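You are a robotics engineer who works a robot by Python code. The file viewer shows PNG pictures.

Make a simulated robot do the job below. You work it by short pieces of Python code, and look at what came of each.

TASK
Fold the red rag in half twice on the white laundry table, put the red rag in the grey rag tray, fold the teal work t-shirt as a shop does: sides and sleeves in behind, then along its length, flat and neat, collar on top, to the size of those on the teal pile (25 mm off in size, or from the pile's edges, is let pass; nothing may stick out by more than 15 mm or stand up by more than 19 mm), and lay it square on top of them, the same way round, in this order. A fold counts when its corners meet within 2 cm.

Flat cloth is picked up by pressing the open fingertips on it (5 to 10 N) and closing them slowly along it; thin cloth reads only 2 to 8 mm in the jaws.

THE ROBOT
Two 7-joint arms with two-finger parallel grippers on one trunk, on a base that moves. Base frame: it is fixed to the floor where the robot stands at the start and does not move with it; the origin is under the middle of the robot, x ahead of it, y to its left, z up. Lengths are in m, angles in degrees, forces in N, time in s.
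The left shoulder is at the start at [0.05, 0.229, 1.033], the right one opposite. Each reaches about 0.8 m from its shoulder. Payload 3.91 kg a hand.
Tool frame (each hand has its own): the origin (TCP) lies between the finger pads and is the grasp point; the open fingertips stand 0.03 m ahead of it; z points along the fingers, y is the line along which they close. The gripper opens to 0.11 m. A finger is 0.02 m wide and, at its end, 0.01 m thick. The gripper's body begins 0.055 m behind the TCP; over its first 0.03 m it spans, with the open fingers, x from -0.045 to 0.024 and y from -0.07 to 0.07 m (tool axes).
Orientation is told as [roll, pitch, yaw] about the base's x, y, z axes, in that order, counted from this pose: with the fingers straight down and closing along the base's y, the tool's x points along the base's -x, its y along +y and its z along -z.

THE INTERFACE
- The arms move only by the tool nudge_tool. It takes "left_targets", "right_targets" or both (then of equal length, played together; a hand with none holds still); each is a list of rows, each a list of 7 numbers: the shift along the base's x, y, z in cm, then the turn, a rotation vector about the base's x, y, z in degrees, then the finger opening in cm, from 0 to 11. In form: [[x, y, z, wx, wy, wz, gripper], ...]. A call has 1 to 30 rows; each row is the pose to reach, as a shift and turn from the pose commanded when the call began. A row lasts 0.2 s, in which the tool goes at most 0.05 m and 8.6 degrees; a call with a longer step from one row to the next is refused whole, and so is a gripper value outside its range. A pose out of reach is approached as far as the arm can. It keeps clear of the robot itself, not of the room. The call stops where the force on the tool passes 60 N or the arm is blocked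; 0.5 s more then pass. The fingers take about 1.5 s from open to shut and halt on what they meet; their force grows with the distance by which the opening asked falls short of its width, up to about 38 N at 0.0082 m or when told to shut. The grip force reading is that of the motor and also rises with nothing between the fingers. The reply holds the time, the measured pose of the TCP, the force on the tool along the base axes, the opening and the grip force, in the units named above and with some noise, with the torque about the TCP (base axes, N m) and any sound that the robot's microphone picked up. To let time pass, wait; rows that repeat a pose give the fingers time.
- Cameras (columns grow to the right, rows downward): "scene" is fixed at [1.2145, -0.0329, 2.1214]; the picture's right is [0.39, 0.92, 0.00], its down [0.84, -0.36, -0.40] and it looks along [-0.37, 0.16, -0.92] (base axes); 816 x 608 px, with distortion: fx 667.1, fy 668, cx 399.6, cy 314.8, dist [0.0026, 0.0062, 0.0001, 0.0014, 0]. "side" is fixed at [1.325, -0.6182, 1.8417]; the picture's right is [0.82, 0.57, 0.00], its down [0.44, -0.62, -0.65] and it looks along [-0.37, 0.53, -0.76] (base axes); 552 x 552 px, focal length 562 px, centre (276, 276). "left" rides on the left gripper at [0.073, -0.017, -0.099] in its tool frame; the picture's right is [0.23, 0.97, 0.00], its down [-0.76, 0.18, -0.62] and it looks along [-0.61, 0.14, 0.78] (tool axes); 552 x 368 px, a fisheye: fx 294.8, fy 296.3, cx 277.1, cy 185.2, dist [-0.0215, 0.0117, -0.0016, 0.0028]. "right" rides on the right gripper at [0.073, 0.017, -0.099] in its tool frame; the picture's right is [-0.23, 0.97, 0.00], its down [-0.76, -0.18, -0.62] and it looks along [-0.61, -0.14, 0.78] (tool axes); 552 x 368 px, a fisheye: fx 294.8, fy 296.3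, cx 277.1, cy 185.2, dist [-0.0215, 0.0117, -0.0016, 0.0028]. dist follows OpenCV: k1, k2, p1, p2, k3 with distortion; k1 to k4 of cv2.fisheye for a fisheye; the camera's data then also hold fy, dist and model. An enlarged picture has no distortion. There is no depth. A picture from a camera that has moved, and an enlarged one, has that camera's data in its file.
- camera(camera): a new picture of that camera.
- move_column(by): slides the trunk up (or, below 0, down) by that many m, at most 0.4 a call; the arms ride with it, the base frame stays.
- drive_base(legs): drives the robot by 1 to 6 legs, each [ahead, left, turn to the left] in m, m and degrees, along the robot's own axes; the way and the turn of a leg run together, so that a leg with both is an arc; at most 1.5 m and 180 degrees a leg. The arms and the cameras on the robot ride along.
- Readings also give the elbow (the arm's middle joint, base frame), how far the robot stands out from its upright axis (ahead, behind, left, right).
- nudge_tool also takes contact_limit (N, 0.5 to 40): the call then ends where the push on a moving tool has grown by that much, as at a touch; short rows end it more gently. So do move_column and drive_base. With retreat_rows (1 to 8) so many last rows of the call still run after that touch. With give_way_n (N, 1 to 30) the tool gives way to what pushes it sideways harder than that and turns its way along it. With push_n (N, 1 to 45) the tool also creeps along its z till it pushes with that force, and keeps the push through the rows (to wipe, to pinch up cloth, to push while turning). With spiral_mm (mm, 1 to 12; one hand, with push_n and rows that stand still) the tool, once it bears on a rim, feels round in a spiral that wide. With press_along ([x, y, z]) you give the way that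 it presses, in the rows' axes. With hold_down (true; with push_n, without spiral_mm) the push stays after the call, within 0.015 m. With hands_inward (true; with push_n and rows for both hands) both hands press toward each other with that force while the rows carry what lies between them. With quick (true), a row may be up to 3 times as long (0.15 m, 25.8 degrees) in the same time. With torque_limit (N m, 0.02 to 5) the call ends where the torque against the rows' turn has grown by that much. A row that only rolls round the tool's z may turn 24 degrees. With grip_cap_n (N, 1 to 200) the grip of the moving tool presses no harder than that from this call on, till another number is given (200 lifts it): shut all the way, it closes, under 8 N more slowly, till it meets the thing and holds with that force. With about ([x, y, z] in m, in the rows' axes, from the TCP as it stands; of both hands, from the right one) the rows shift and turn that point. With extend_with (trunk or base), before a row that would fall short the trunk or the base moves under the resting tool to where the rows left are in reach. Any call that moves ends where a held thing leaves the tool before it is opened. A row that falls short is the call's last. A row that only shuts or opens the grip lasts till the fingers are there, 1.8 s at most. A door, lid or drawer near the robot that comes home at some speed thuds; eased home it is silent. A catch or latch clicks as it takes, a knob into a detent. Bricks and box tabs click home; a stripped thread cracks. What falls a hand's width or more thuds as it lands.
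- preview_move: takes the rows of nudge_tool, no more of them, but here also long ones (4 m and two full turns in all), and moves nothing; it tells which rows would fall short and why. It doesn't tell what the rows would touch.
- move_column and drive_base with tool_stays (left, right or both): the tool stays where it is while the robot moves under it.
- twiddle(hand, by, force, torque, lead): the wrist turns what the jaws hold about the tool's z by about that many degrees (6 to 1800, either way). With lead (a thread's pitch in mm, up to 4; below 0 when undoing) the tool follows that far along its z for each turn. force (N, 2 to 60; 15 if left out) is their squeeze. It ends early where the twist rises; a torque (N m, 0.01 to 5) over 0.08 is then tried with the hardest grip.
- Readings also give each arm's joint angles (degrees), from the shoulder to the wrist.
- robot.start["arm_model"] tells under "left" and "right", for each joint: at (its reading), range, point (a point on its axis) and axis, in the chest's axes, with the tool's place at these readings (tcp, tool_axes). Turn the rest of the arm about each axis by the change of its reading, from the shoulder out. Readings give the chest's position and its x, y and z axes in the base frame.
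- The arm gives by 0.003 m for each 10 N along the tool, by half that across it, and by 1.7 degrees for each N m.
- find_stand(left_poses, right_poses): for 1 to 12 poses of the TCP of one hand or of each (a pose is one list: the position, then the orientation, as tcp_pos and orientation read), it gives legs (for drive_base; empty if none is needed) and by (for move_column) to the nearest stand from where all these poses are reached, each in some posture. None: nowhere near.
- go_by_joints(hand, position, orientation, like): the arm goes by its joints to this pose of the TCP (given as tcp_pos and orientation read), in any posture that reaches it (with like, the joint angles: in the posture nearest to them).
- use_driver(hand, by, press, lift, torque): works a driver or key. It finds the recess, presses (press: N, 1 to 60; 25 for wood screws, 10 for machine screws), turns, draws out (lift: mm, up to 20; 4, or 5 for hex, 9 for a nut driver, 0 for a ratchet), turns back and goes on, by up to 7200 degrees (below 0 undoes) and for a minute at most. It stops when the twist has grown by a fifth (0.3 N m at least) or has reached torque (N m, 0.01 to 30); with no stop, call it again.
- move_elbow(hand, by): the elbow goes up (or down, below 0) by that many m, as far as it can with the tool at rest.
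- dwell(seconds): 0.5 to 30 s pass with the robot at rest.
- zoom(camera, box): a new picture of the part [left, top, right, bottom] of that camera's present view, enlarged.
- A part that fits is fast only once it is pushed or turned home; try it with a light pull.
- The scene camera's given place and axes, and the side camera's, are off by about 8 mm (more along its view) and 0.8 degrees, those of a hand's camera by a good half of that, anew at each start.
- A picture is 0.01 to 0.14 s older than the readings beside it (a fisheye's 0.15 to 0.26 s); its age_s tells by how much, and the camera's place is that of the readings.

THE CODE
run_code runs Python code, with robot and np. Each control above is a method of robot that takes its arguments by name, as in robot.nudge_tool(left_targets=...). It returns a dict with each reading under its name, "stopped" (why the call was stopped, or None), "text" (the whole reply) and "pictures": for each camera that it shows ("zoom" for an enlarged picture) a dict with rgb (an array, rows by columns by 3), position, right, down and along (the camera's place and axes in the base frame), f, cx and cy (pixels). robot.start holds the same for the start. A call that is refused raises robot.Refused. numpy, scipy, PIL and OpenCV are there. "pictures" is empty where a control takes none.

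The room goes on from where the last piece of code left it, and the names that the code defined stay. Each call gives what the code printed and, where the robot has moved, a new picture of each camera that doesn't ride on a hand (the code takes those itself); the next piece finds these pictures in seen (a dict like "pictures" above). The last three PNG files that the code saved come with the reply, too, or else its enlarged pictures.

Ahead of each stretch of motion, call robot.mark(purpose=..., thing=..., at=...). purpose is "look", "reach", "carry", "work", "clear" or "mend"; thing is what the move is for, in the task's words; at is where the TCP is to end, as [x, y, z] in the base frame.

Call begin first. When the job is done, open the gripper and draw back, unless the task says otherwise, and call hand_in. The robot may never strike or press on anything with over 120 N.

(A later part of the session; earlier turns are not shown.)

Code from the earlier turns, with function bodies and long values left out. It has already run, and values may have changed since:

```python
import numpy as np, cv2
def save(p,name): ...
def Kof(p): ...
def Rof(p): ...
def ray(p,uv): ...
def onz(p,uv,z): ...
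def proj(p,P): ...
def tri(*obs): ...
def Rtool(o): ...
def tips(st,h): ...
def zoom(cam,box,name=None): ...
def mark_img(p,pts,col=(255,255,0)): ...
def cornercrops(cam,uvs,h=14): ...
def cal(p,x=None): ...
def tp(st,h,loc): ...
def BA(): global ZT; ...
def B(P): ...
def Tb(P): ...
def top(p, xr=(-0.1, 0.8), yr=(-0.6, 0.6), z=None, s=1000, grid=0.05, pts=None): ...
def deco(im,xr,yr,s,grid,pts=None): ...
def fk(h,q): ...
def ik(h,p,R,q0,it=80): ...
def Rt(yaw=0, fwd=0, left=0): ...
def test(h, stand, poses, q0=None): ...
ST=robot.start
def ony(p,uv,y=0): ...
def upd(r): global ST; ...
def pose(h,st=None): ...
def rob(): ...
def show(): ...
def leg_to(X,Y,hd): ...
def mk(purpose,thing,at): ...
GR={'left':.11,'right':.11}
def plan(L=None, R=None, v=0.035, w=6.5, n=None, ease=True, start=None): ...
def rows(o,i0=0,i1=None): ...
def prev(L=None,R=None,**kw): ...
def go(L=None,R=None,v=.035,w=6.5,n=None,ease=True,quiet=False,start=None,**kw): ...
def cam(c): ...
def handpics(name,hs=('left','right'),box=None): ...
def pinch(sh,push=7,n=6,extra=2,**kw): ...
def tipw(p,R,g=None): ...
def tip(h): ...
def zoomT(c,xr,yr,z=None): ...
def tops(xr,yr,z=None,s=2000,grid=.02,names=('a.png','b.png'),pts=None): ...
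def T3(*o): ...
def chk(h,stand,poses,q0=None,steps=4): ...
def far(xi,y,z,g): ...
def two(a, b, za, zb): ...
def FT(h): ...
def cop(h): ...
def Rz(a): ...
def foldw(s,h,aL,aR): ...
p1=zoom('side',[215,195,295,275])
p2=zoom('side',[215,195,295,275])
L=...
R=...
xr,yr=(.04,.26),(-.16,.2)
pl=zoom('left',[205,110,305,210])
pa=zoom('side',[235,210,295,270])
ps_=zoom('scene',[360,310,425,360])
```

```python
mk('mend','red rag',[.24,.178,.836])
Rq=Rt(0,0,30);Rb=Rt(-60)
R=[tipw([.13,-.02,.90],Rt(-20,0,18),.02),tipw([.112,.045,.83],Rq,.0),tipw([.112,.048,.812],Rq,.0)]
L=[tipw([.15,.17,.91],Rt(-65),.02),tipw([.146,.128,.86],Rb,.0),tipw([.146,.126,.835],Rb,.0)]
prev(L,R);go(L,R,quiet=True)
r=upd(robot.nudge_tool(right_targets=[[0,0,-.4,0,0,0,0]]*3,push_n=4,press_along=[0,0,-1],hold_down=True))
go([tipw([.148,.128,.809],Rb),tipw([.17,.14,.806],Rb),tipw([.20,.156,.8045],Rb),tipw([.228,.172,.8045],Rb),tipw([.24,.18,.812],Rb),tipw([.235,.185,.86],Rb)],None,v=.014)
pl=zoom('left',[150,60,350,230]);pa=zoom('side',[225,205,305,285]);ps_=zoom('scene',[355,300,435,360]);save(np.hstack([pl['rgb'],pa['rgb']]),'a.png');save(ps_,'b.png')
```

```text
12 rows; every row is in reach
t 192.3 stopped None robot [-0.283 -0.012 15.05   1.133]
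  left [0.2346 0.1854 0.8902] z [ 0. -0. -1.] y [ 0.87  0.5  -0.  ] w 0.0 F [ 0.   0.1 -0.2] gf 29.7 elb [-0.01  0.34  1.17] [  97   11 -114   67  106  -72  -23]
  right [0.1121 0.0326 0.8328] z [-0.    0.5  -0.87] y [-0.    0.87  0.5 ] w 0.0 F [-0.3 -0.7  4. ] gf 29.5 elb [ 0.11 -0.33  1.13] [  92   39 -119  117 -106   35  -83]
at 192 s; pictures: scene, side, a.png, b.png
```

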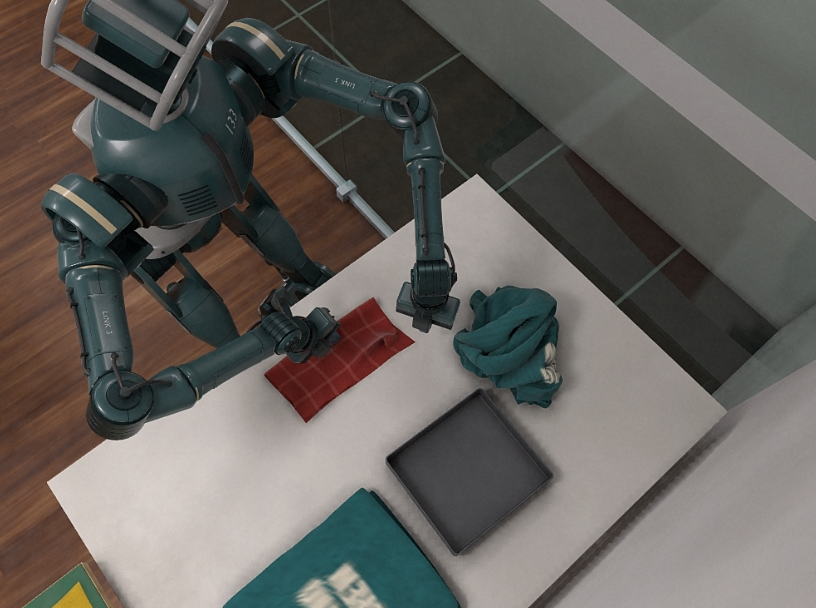

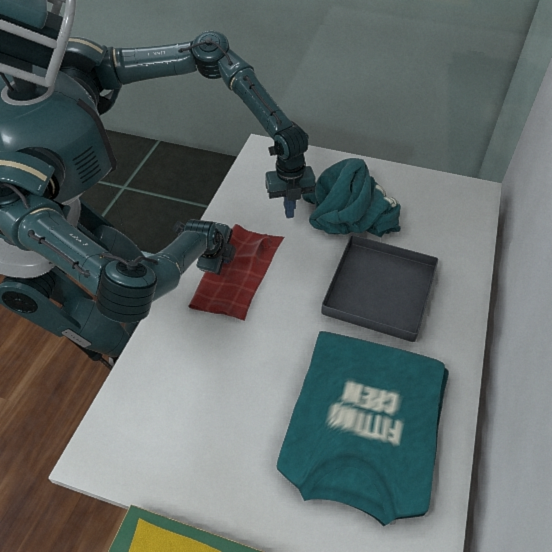

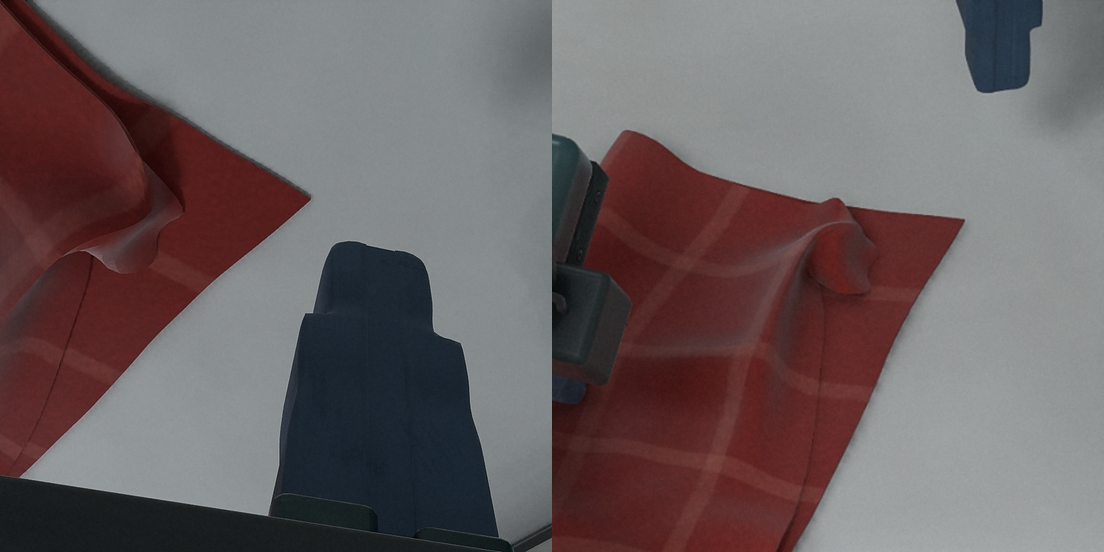

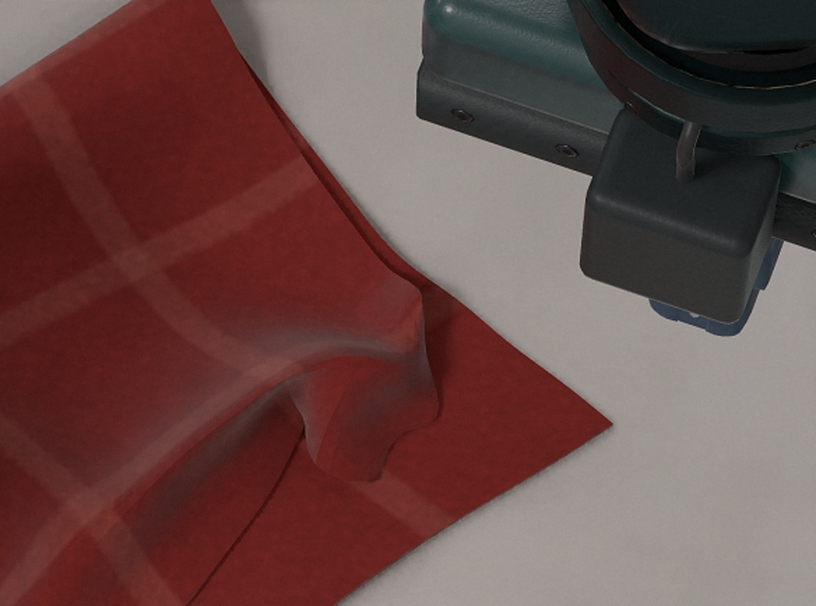

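```python
pr=cam('right');u=proj(cal(pr),B([.19,.14,.81]));print(u)
pr=zoom('right',[u[0]-50,max(u[1]-50,0),min(u[0]+50,552),u[1]+50]);save(np.hstack([pr['rgb'],zoom('left',[165,100,255,190])['rgb']]),'a.png')
print('peak',T3((pa,(838-552,197)),(ps_,(421,295))),'lobe',T3((pa,(868-552,292)),(ps_,(378,479)),(pl,(150,265))),'lobe2',T3((pa,(877-552,248)),(ps_,(439,415)),(pl,(182,210))),'base corner',T3((pa,(964-552,219)),(ps_,(612,425)),(pl,(311,198))))
```

```text
[401.1988 187.1634]
peak (array([0.185 , 0.1551, 0.8125]), array([0.0004, 0.0004])) lobe (array([0.207 , 0.1232, 0.8024]), array([0.0008, 0.0019, 0.0015])) lobe2 (array([0.2039, 0.1436, 0.8025]), array([0.0006, 0.0014, 0.001 ])) base corner (array([0.2285, 0.1702, 0.7999]), array([0.0002, 0.0006, 0.0007]))
at 192 s; pictures: a.png
```

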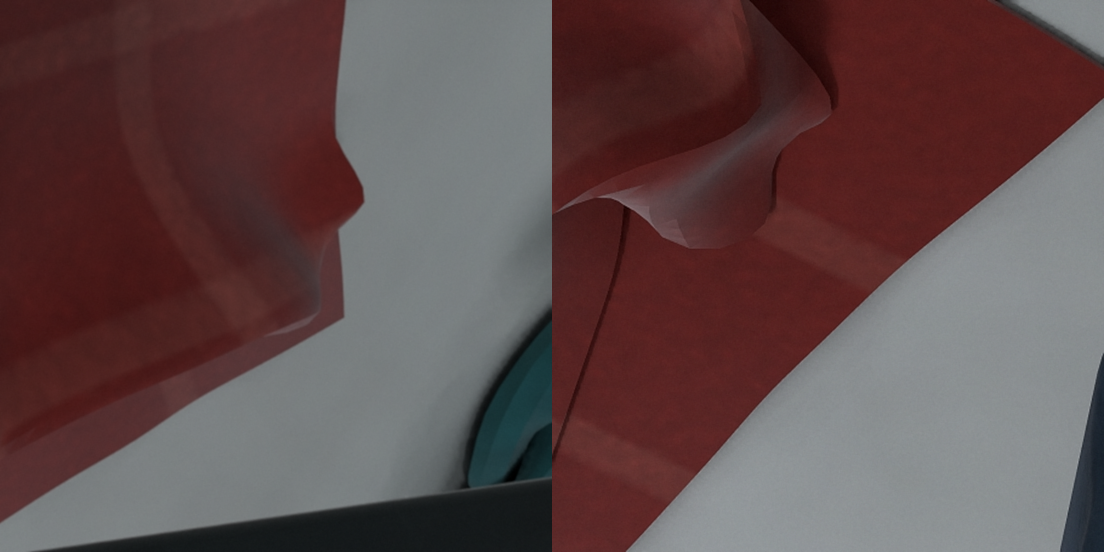

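```python
Rb=Rt(-75)
go([tipw([.215,.145,.84],Rb),tipw([.208,.127,.82],Rb),tipw([.208,.127,.8025],Rb)],None,v=.02,quiet=True)
p0=zoom('side',[225,205,305,285])
go([tipw([.212,.145,.8025],Rb),tipw([.221,.167,.8025],Rb)],None,v=.008)
p1=zoom('side',[225,205,305,285]);pl=zoom('left',[170,60,370,230]);save(np.hstack([p0['rgb'],p1['rgb'],pl['rgb']]),'a.png')
```

```text
t 195.7 stopped None robot [-0.283 -0.012 15.05   1.133]
  left [0.2212 0.1672 0.8326] z [ 0.  0. -1.] y [0.97 0.26 0.01] w 0.0 F [0.  0.  0.3] gf 29.9 elb [-0.    0.33  1.14] [  92    9 -117   68  102  -67  -34]
  right [0.1121 0.0326 0.8329] z [-0.    0.5  -0.87] y [0.   0.87 0.5 ] w 0.0 F [-0.2 -0.1  3.2] gf 29.4 elb [ 0.11 -0.33  1.13] [  92   39 -119  117 -106   35  -83]
at 196 s; pictures: scene, side, a.png
```

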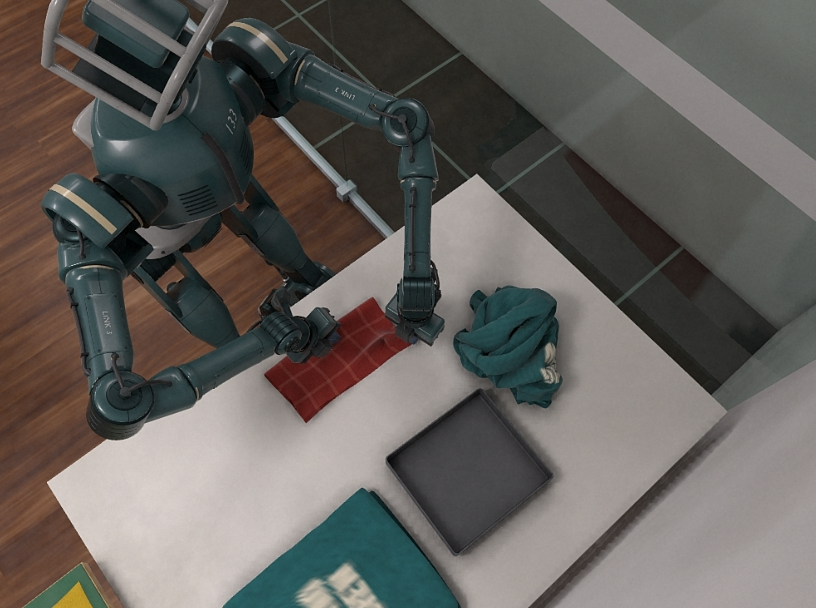

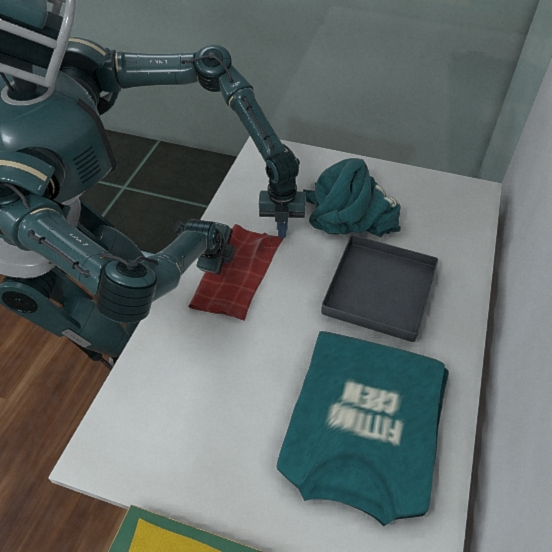

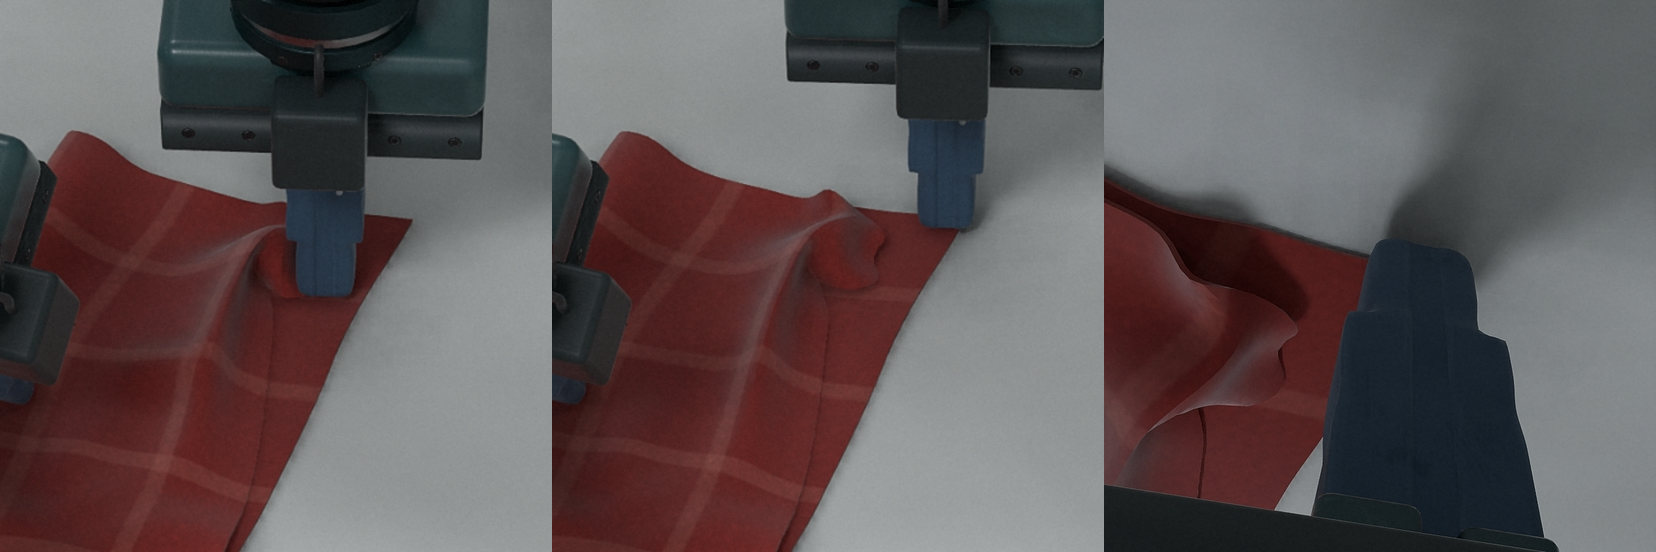

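```python
mk('mend','red rag',[.178,.08,.9])
L=[tipw([.215,.185,.84],Rt(-78,0,-8),.01),tipw([.19,.24,.90],Rt(-90,0,-35),.03),tipw([.18,.25,.91],Rt(-90,0,-48),.03),tipw([.18,.25,.91],Rt(-90,0,-48),.03)]
R=[tipw([.115,.045,.835],Rt(-8,0,25),.01),tipw([.16,.065,.865],Rt(-60,0,8),.03),tipw([.177,.078,.84],Rt(-90),.032),tipw([.177,.078,.806],Rt(-90),.032)]
prev(L,R);go(L,R)
pl=zoom('left',[150,20,400,200]);pr=zoom('right',[150,0,400,200]);save(np.hstack([pl['rgb'],pr['rgb']]),'a.png')
u=proj(cal(cam('left')),B([.195,.14,.805]));print(u);p=zoom('left',[u[0]-40,max(u[1]-40,0),u[0]+40,u[1]+40]);save(np.clip(p['rgb']*2.0,0,255),'b.png')
```

```text
19 rows; every row is in reach
t 200.0 stopped None robot [-0.283 -0.012 15.05   1.133]
  left [0.1805 0.2713 0.9298] z [-0.   -0.74 -0.67] y [ 1.  0. -0.] w 0.0294 F [ 0.   0.  -0.3] gf 0.1 elb [-0.11  0.47  1.1 ] [ 82  42 -92  73 135 -73 -85]
  right [0.1774 0.0782 0.8348] z [ 0.  0. -1.] y [ 1. -0.  0.] w 0.0304 F [-0.3 -0.  -0.1] gf 0.0 elb [ 0.13 -0.19  1.16] [  96   12 -119   86  -81   63   -5]
[296.1668  64.9371]
at 200 s; pictures: scene, side, a.png, b.png
```

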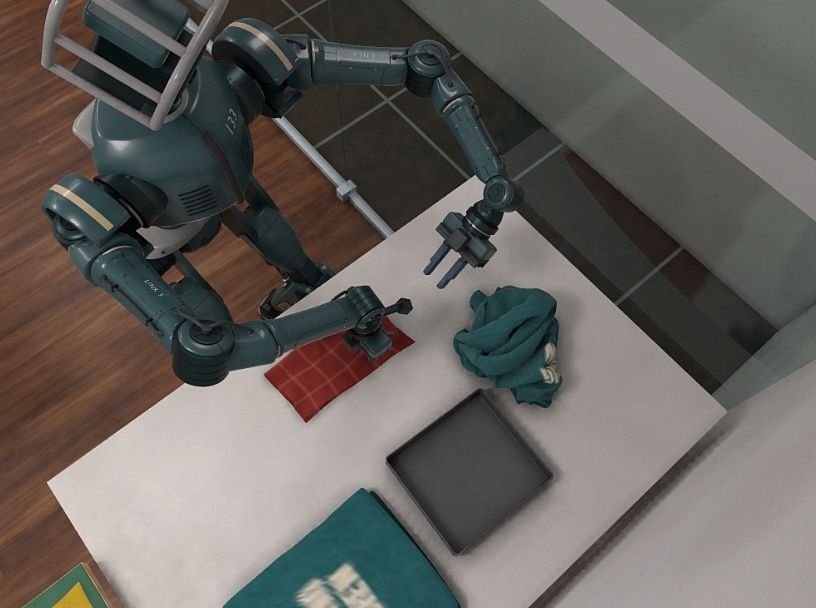

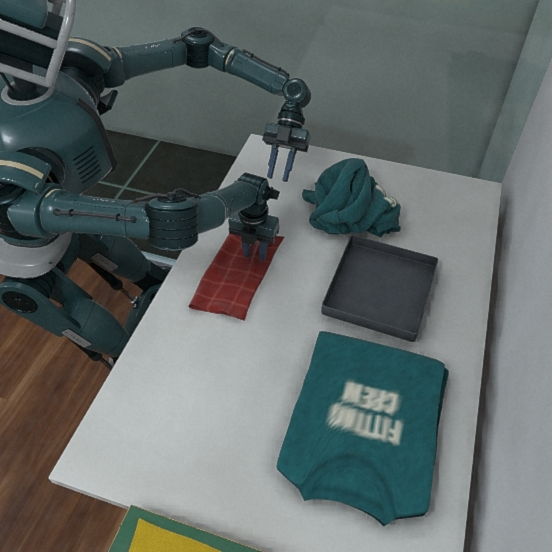

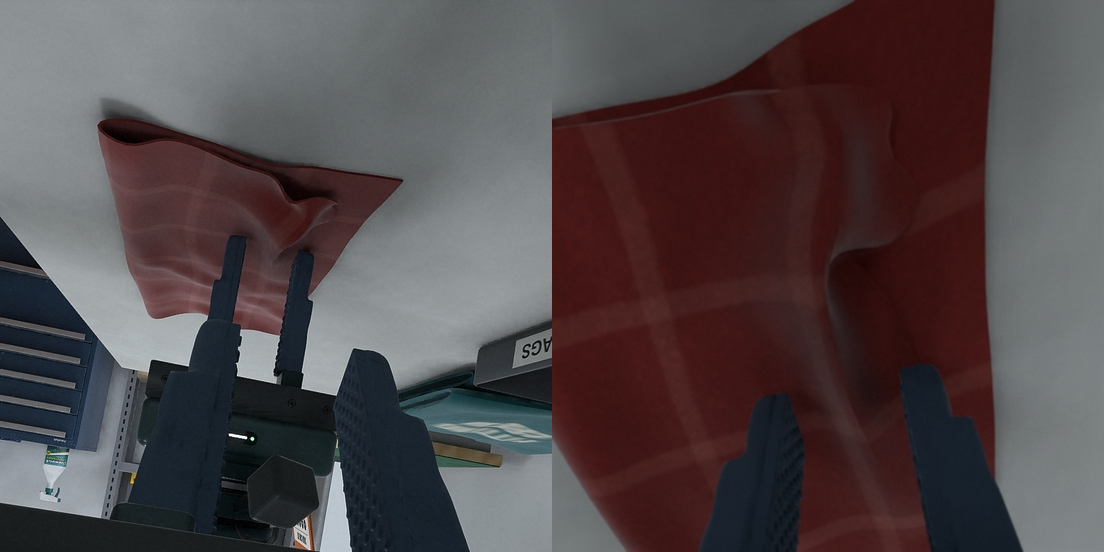

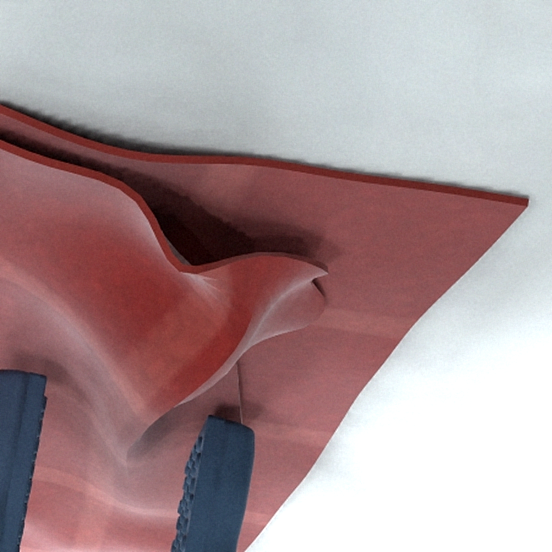

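```python
r=upd(robot.nudge_tool(right_targets=[[0,0,0,0,0,0,g] for g in (2.2,1.4,.7,0,0)]));GR['right']=0;show()
if ST['right_width']>.001:
    go(None,[tipw([.17,.078,.84],Rt(-90,8,8)),tipw([.16,.078,.875],Rt(-90,20,25))],v=.02)
p=cam('left');u=proj(cal(p),B(tip('right')+[.01,.05,0]));print(u);p=zoom('left',[u[0]-55,max(u[1]-55,0),u[0]+55,u[1]+55]);pr=zoom('right',[170,0,400,180]);pa=zoom('side',[215,185,305,275])
save(np.hstack([np.clip(p['rgb']*1.8,0,255),np.clip(pr['rgb']*1.8,0,255),pa['rgb']]),'a.png');zoom('scene',[345,295,435,362],'b.png')
```

```text
t 201.9 stopped None robot [-0.283 -0.012 15.05   1.133]
  left [0.1805 0.2713 0.9298] z [-0.   -0.74 -0.67] y [ 1.  0. -0.] w 0.0294 F [ 0.1 -0.  -0.3] gf 0.0 elb [-0.11  0.47  1.1 ] [ 82  42 -92  73 135 -73 -85]
  right [0.1774 0.0783 0.8347] z [ 0.  0. -1.] y [ 1. -0.  0.] w 0.0023 F [-0.3  0.1  0. ] gf 31.1 elb [ 0.13 -0.19  1.16] [  96   12 -119   86  -81   63   -5]
t 203.9 stopped None robot [-0.283 -0.012 15.05   1.133]
  left [0.1806 0.2713 0.9298] z [-0.   -0.74 -0.67] y [ 1.  0. -0.] w 0.0294 F [-0.1  0.1 -0.1] gf 0.1 elb [-0.11  0.47  1.1 ] [ 82  42 -92  73 135 -73 -85]
  right [0.1491 0.066  0.9009] z [ 0.33  0.42 -0.85] y [ 0.94 -0.08  0.33] w 0.0023 F [-0.2  0.4 -0.1] gf 30.9 elb [ 0.12 -0.28  1.2 ] [ 105   29 -121  120 -124   47   32]
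[255.2095 129.5833]
at 204 s; pictures: scene, side, a.png, b.png
```

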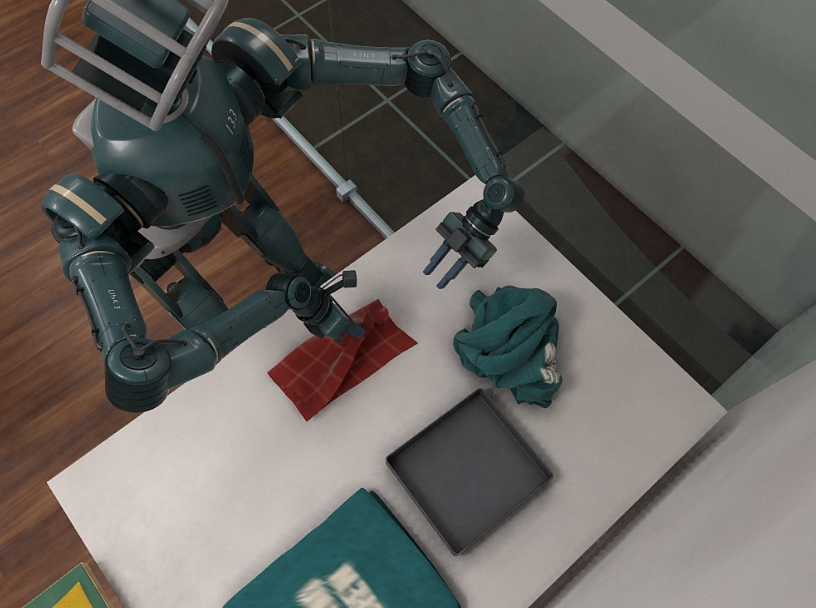

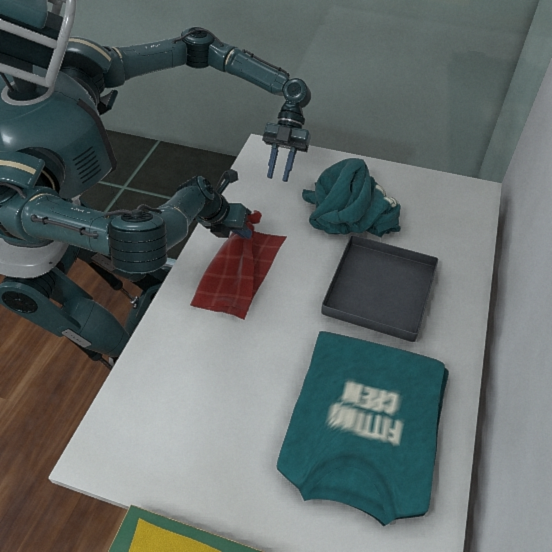

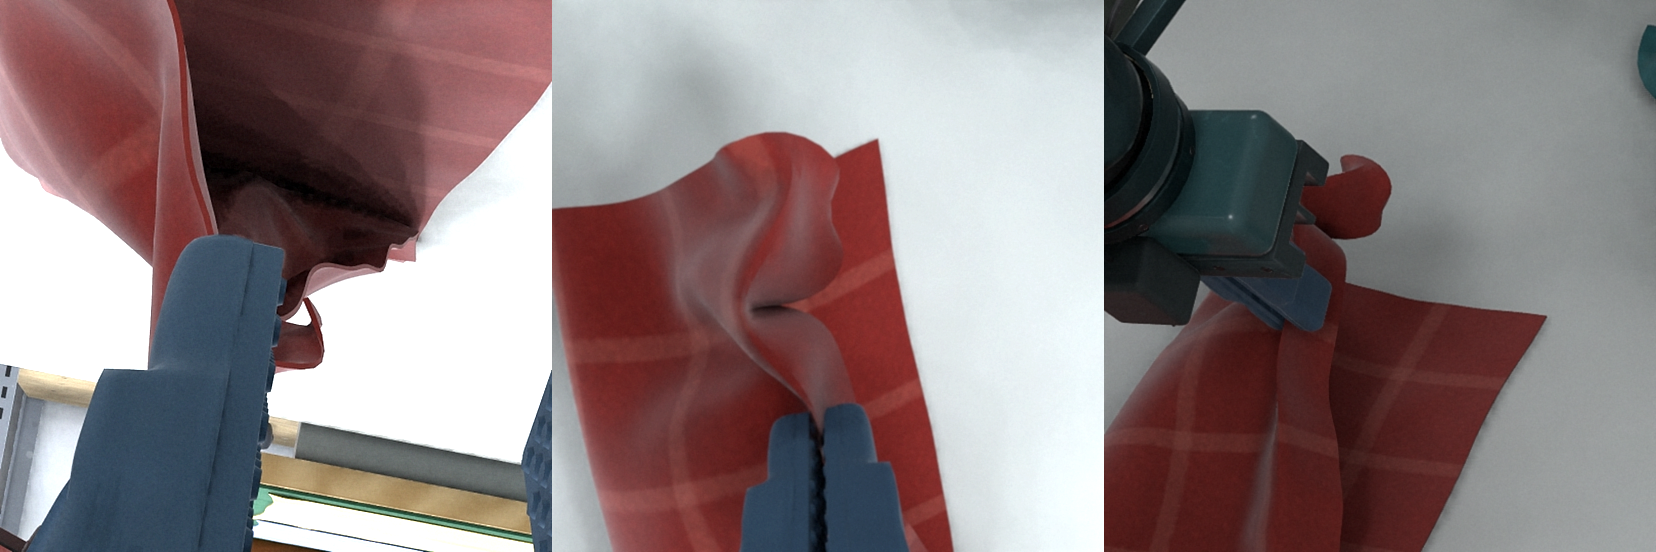

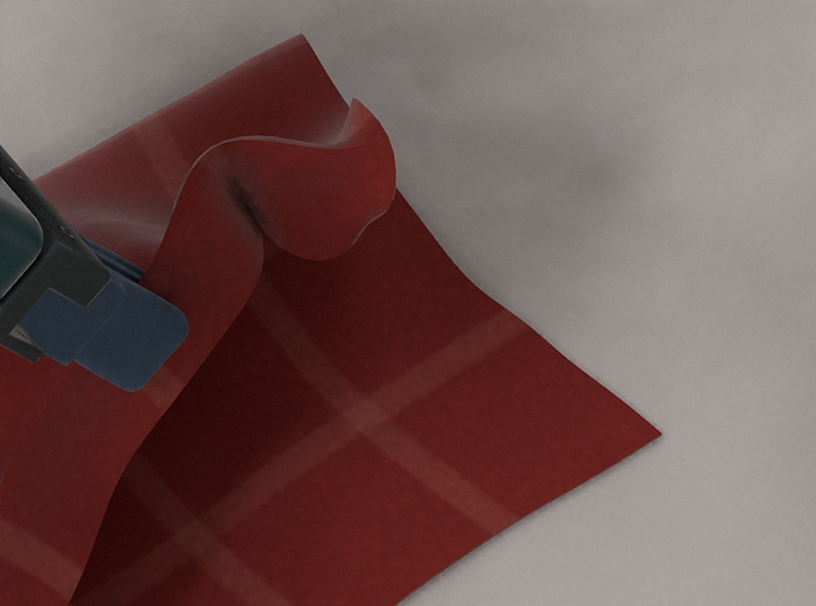

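```python
go([tipw([.175,.215,.905],Rt(-90,0,-52),.08)],None)
p=cam('left');u=proj(cal(p),B([.17,.135,.885]));print(u);pl=zoom('left',[u[0]-45,max(u[1]-45,0),u[0]+45,u[1]+45])
save(np.clip(255*(pl['rgb']/255)**.6*1.3,0,255),'a.png');ps_=zoom('scene',[355,295,405,332]);save(ps_,'b.png');pa=zoom('side',[235,195,280,240]);save(np.clip(255*(pa['rgb']/255)**.6*1.3,0,255),'c.png')
```

```text
t 205.1 stopped None robot [-0.283 -0.012 15.05   1.133]
  left [0.1753 0.2395 0.9235] z [-0.   -0.79 -0.62] y [ 1. -0. -0.] w 0.0799 F [ 0.1 -0.  -0.2] gf 0.1 elb [-0.11  0.47  1.09] [ 79  42 -90  76 136 -69 -84]
  right [0.1494 0.0659 0.9008] z [ 0.33  0.42 -0.85] y [ 0.94 -0.07  0.33] w 0.0023 F [-0.   0.3 -0.2] gf 30.1 elb [ 0.12 -0.28  1.2 ] [ 105   29 -121  120 -124   47   32]
[264.3588 129.7593]
at 205 s; pictures: scene, side, a.png, b.png, c.png
```

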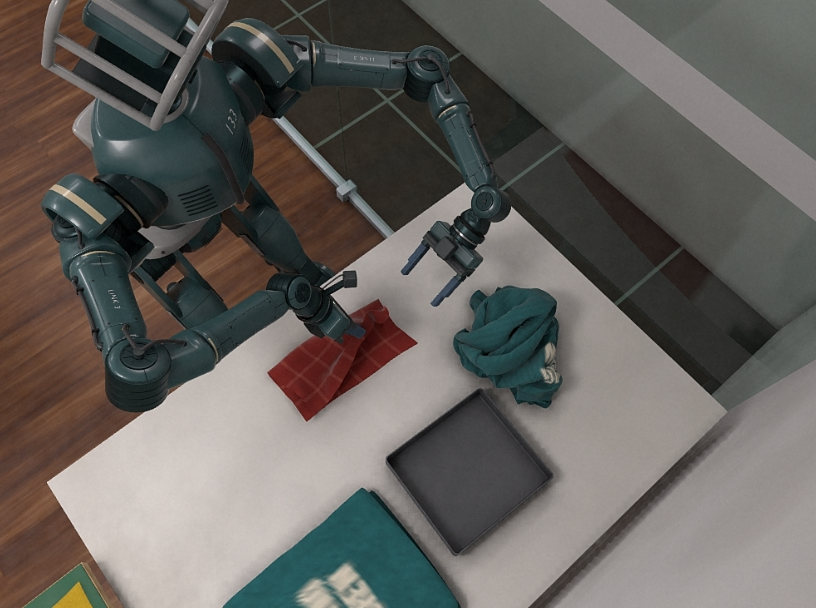

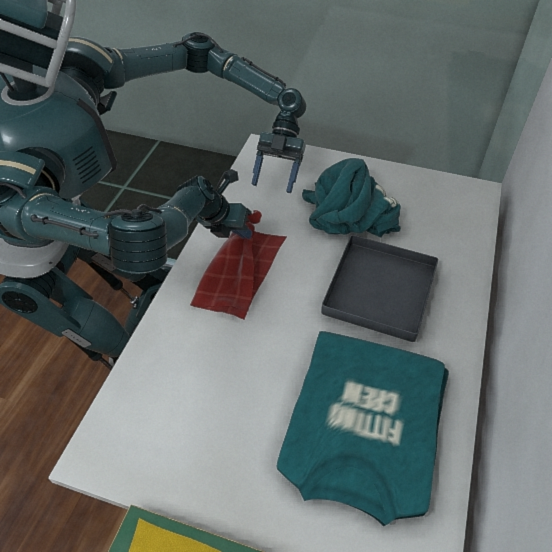

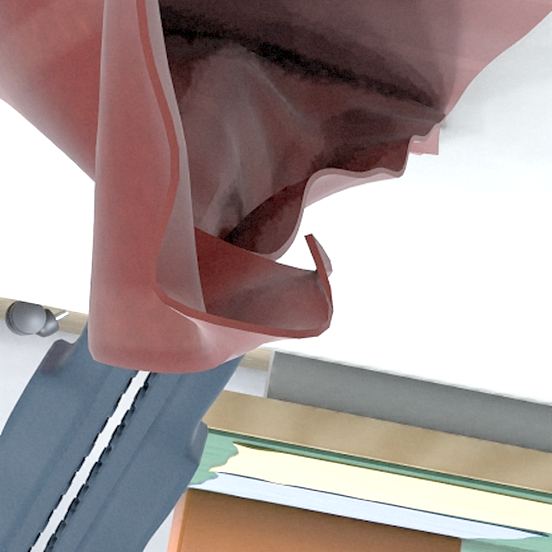

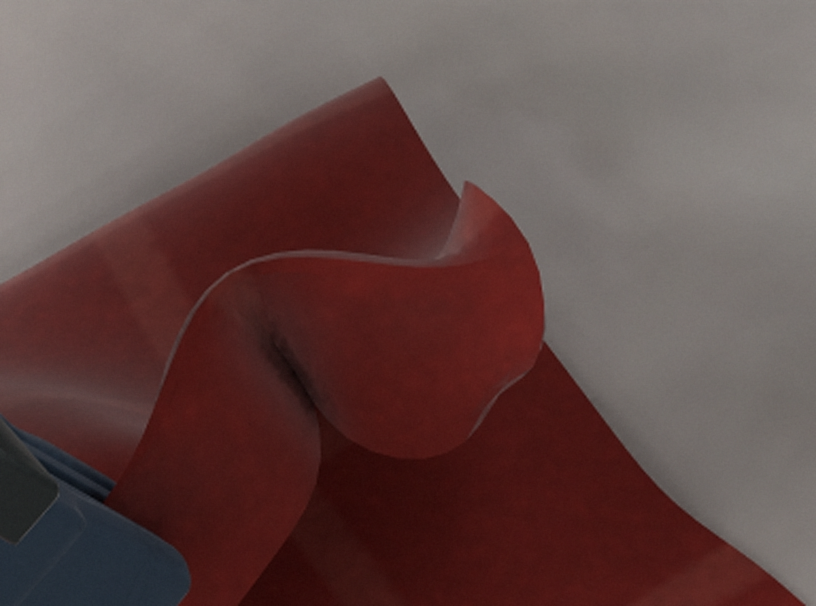

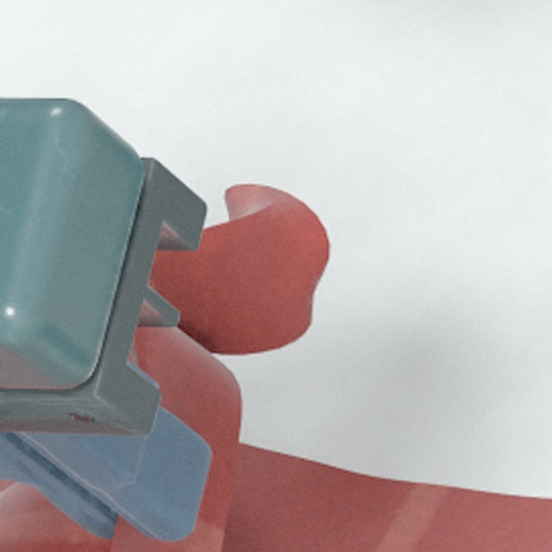

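```python
print('hook top',T3((pl,(331,300)),(ps_,(505,393)),(pa,(315,290))))
print('lobe2',T3((pl,(322,332)),(ps_,(545,320)),(pa,(329,245))))
q=cal(pl);d=Tb(q['position']+ray(q,(310,237))[0])-Tb(q['position']);o=Tb(q['position']);print([(o+d*(y-o[1])/d[1]).round(4) for y in (.12,.13,.14)])
Rl=Rt(90,0,-82)
L=[tipw([.175,.22,.91],Rt(-30,0,-58),.05),tipw([.178,.215,.905],Rt(30,0,-70),.03),tipw([.18,.2,.895],Rl,.018)]
o_=plan(L,None,w=8);r=prev(L,None,w=8);print(chk('left',rob(),[l[:2] for l in L]))
```

```text
hook top (array([0.1781, 0.1331, 0.8843]), array([0.0009, 0.0007, 0.0007]))
lobe2 (array([0.177 , 0.1416, 0.89  ]), array([0.0011, 0.0014, 0.0022]))
[array([0.1739, 0.12  , 0.8741]), array([0.1732, 0.13  , 0.8762]), array([0.1725, 0.14  , 0.8784])]
28 rows; every row is in reach
(np.float64(7.615543046604111e-05), np.float64(7.045995502731387), array([ 61.9675,  34.6562, -77.7219,  57.7329, 156.954 , -80.2869,  75.4564]), array([[-0.1109,  0.4701,  1.094 ],
       [-0.1096,  0.4608,  1.0583],
       [-0.1072,  0.4387,  1.0119]]))
at 205 s; pictures: scene, side
```

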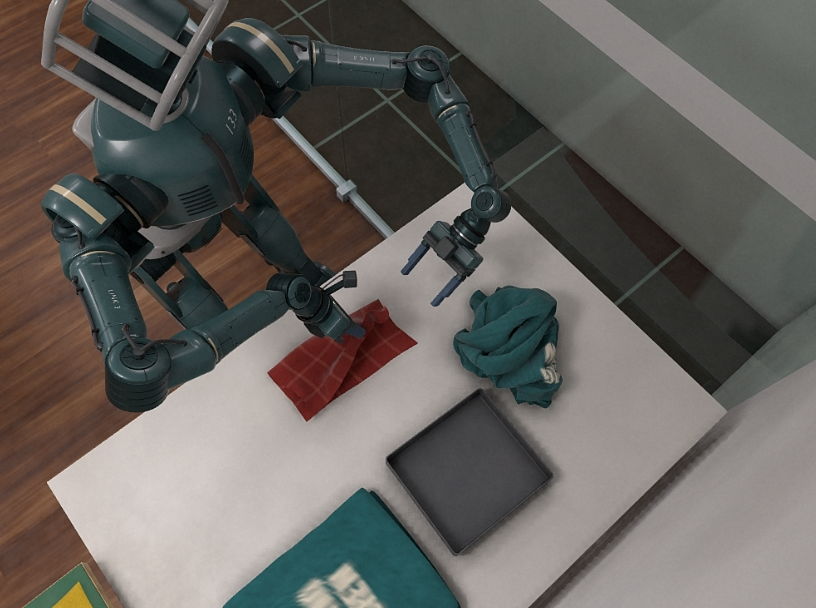

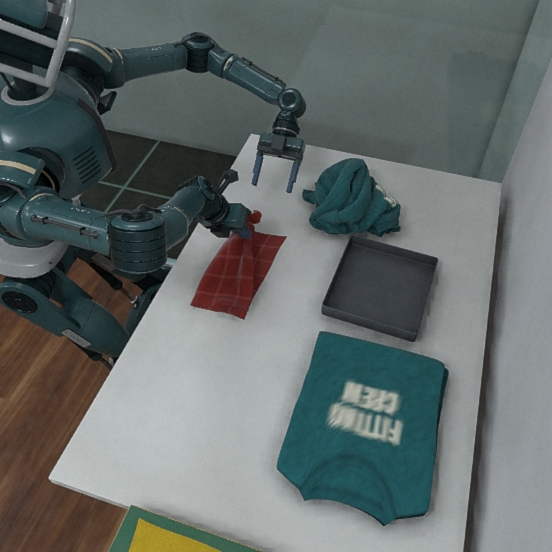

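```python
show()
ps=cam('scene'); pd=cam('side'); pl=cam('left'); pr=cam('right')
```

```text
t 205.1 stopped None robot [-0.283 -0.012 15.05   1.133]
  left [0.1753 0.2395 0.9235] z [-0.   -0.79 -0.62] y [ 1. -0. -0.] w 0.0799 F [ 0.1 -0.  -0.2] gf 0.1 elb [-0.11  0.47  1.09] [ 79  42 -90  76 136 -69 -84]
  right [0.1494 0.0659 0.9008] z [ 0.33  0.42 -0.85] y [ 0.94 -0.07  0.33] w 0.0023 F [-0.   0.3 -0.2] gf 30.1 elb [ 0.12 -0.28  1.2 ] [ 105   29 -121  120 -124   47   32]
at 205 s; pictures: none, as the robot has not moved
```

```python
a=zoomT('side',(0.04,0.3),(-0.14,0.26),0.84); save(a['rgb'],'a.png')
b=zoomT('scene',(0.04,0.3),(-0.14,0.26),0.84); save(b['rgb'],'b.png')
save(np.vstack([pl['rgb'],pr['rgb']]),'c.png')
```

```text
at 205 s; pictures: a.png, b.png, c.png
```

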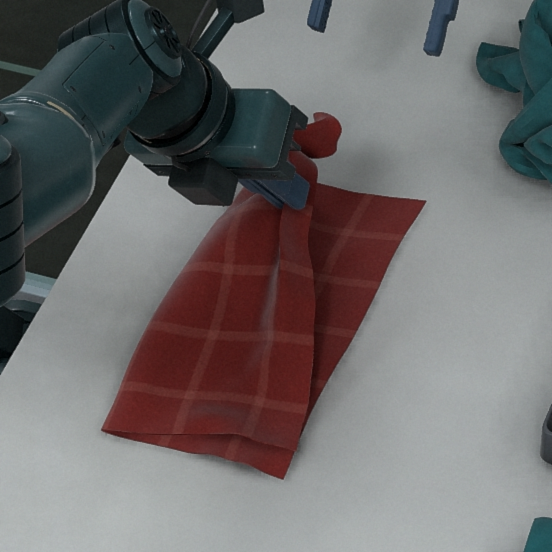

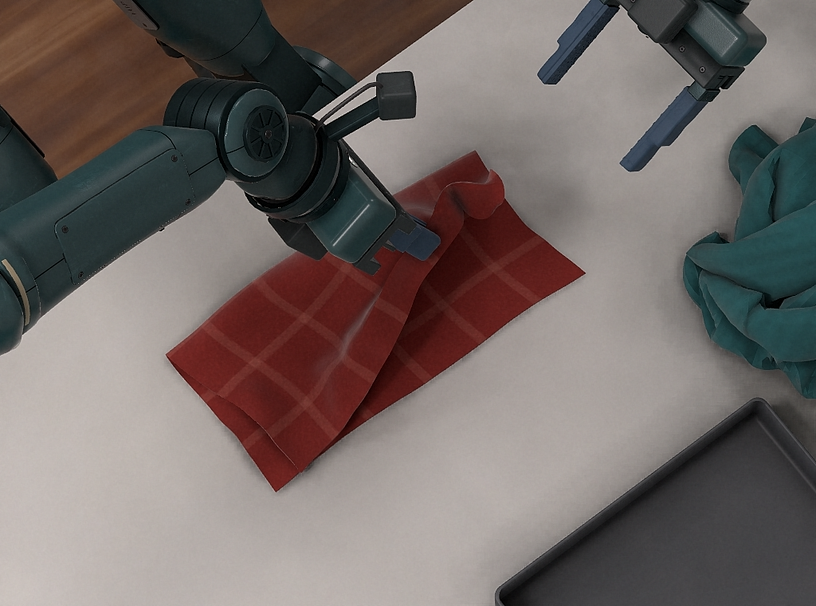

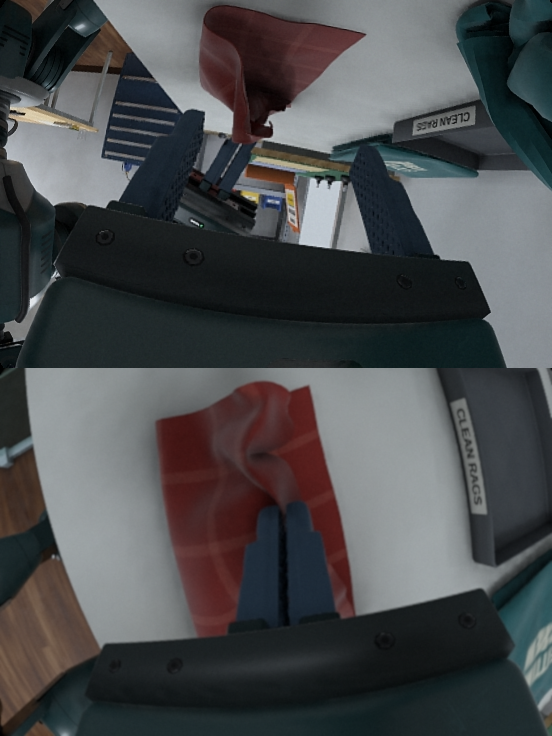

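```python
def zat(c,P,half,name=None):
    p=cam(c);q=cal(p);u=np.array(proj(q,B([P]))).reshape(2);d=np.linalg.norm(B(P)-q['position']);h=half/d*q['f']
    H,W=p['rgb'].shape[:2];a=W/H
    return zoom(c,[max(u[0]-h*a,0),max(u[1]-h,0),min(u[0]+h*a,W),min(u[1]+h,H)],name)
P=[.173,.13,.872]
z1=zat('side',P,.07);z2=zat('scene',P,.07);z3=zat('left',P,.045);z4=zat('right',P,.045)
save(z1['rgb'],'a.png');save(z2['rgb'],'b.png');save(np.vstack([z3['rgb'][::-1,::-1],z4['rgb']]),'c.png')
```

```text
at 205 s; pictures: a.png, b.png, c.png
```

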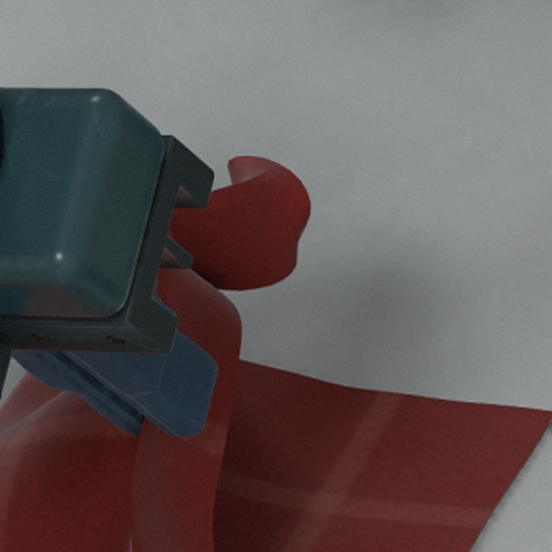

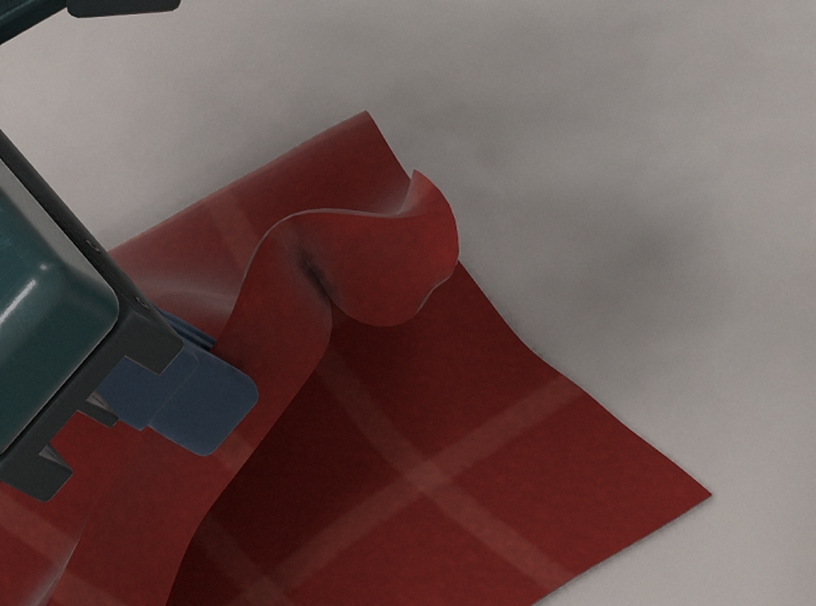

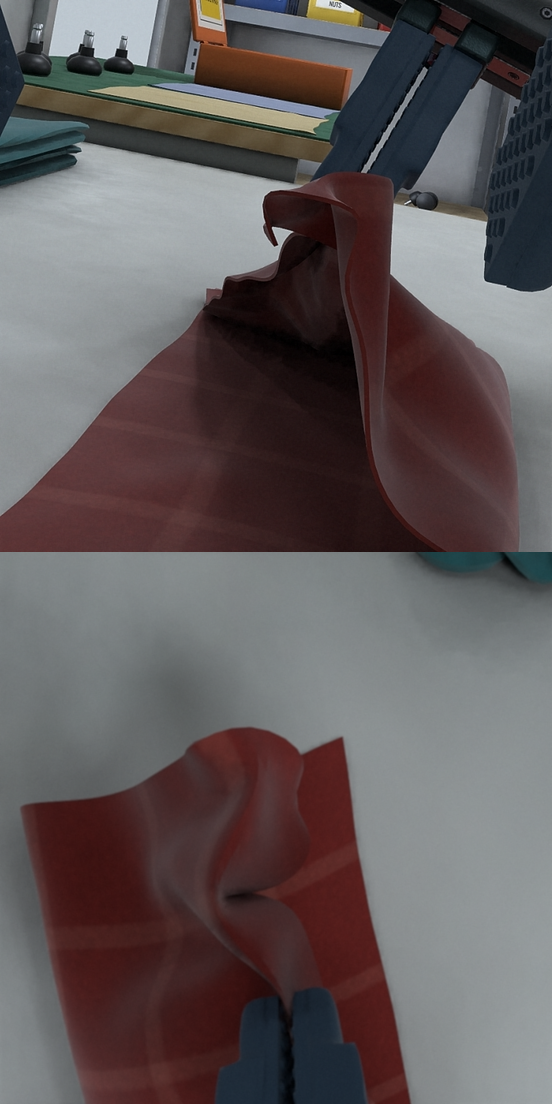

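```python
Rl=Rt(90,0,-82)
L=[tipw([.175,.22,.91],Rt(-30,0,-58),.05),tipw([.178,.215,.905],Rt(30,0,-70),.03),tipw([.18,.185,.885],Rl,.018),tipw([.178,.16,.877],Rl,.016)]
r=prev(L,None,w=8)
mk('mend','red rag',L[-1][0])
go(L,None,w=8)
z1=zat('side',P,.07);z2=zat('scene',P,.07);z3=zat('left',[.175,.14,.875],.045);z4=zat('right',[.175,.14,.875],.045)
save(z1['rgb'],'a.png');save(z2['rgb'],'b.png');save(np.vstack([z3['rgb'],z4['rgb']]),'c.png')
```

```text
33 rows; every row is in reach
t 212.7 stopped None robot [-0.283 -0.012 15.05   1.134]
  left [0.1779 0.1889 0.8808] z [-0.   -0.99 -0.14] y [-1.  0.  0.] w 0.0165 F [-0.3  0.1 -0.5] gf 0.0 elb [-0.11  0.42  0.97] [ 52  30 -62  62 142 -78  82]
  right [0.1493 0.0659 0.9008] z [ 0.33  0.42 -0.85] y [ 0.94 -0.07  0.33] w 0.0023 F [-0.1  0.  -0.3] gf 30.6 elb [ 0.12 -0.28  1.2 ] [ 105   29 -121  120 -124   47   32]
at 213 s; pictures: scene, side, a.png, b.png, c.png
```

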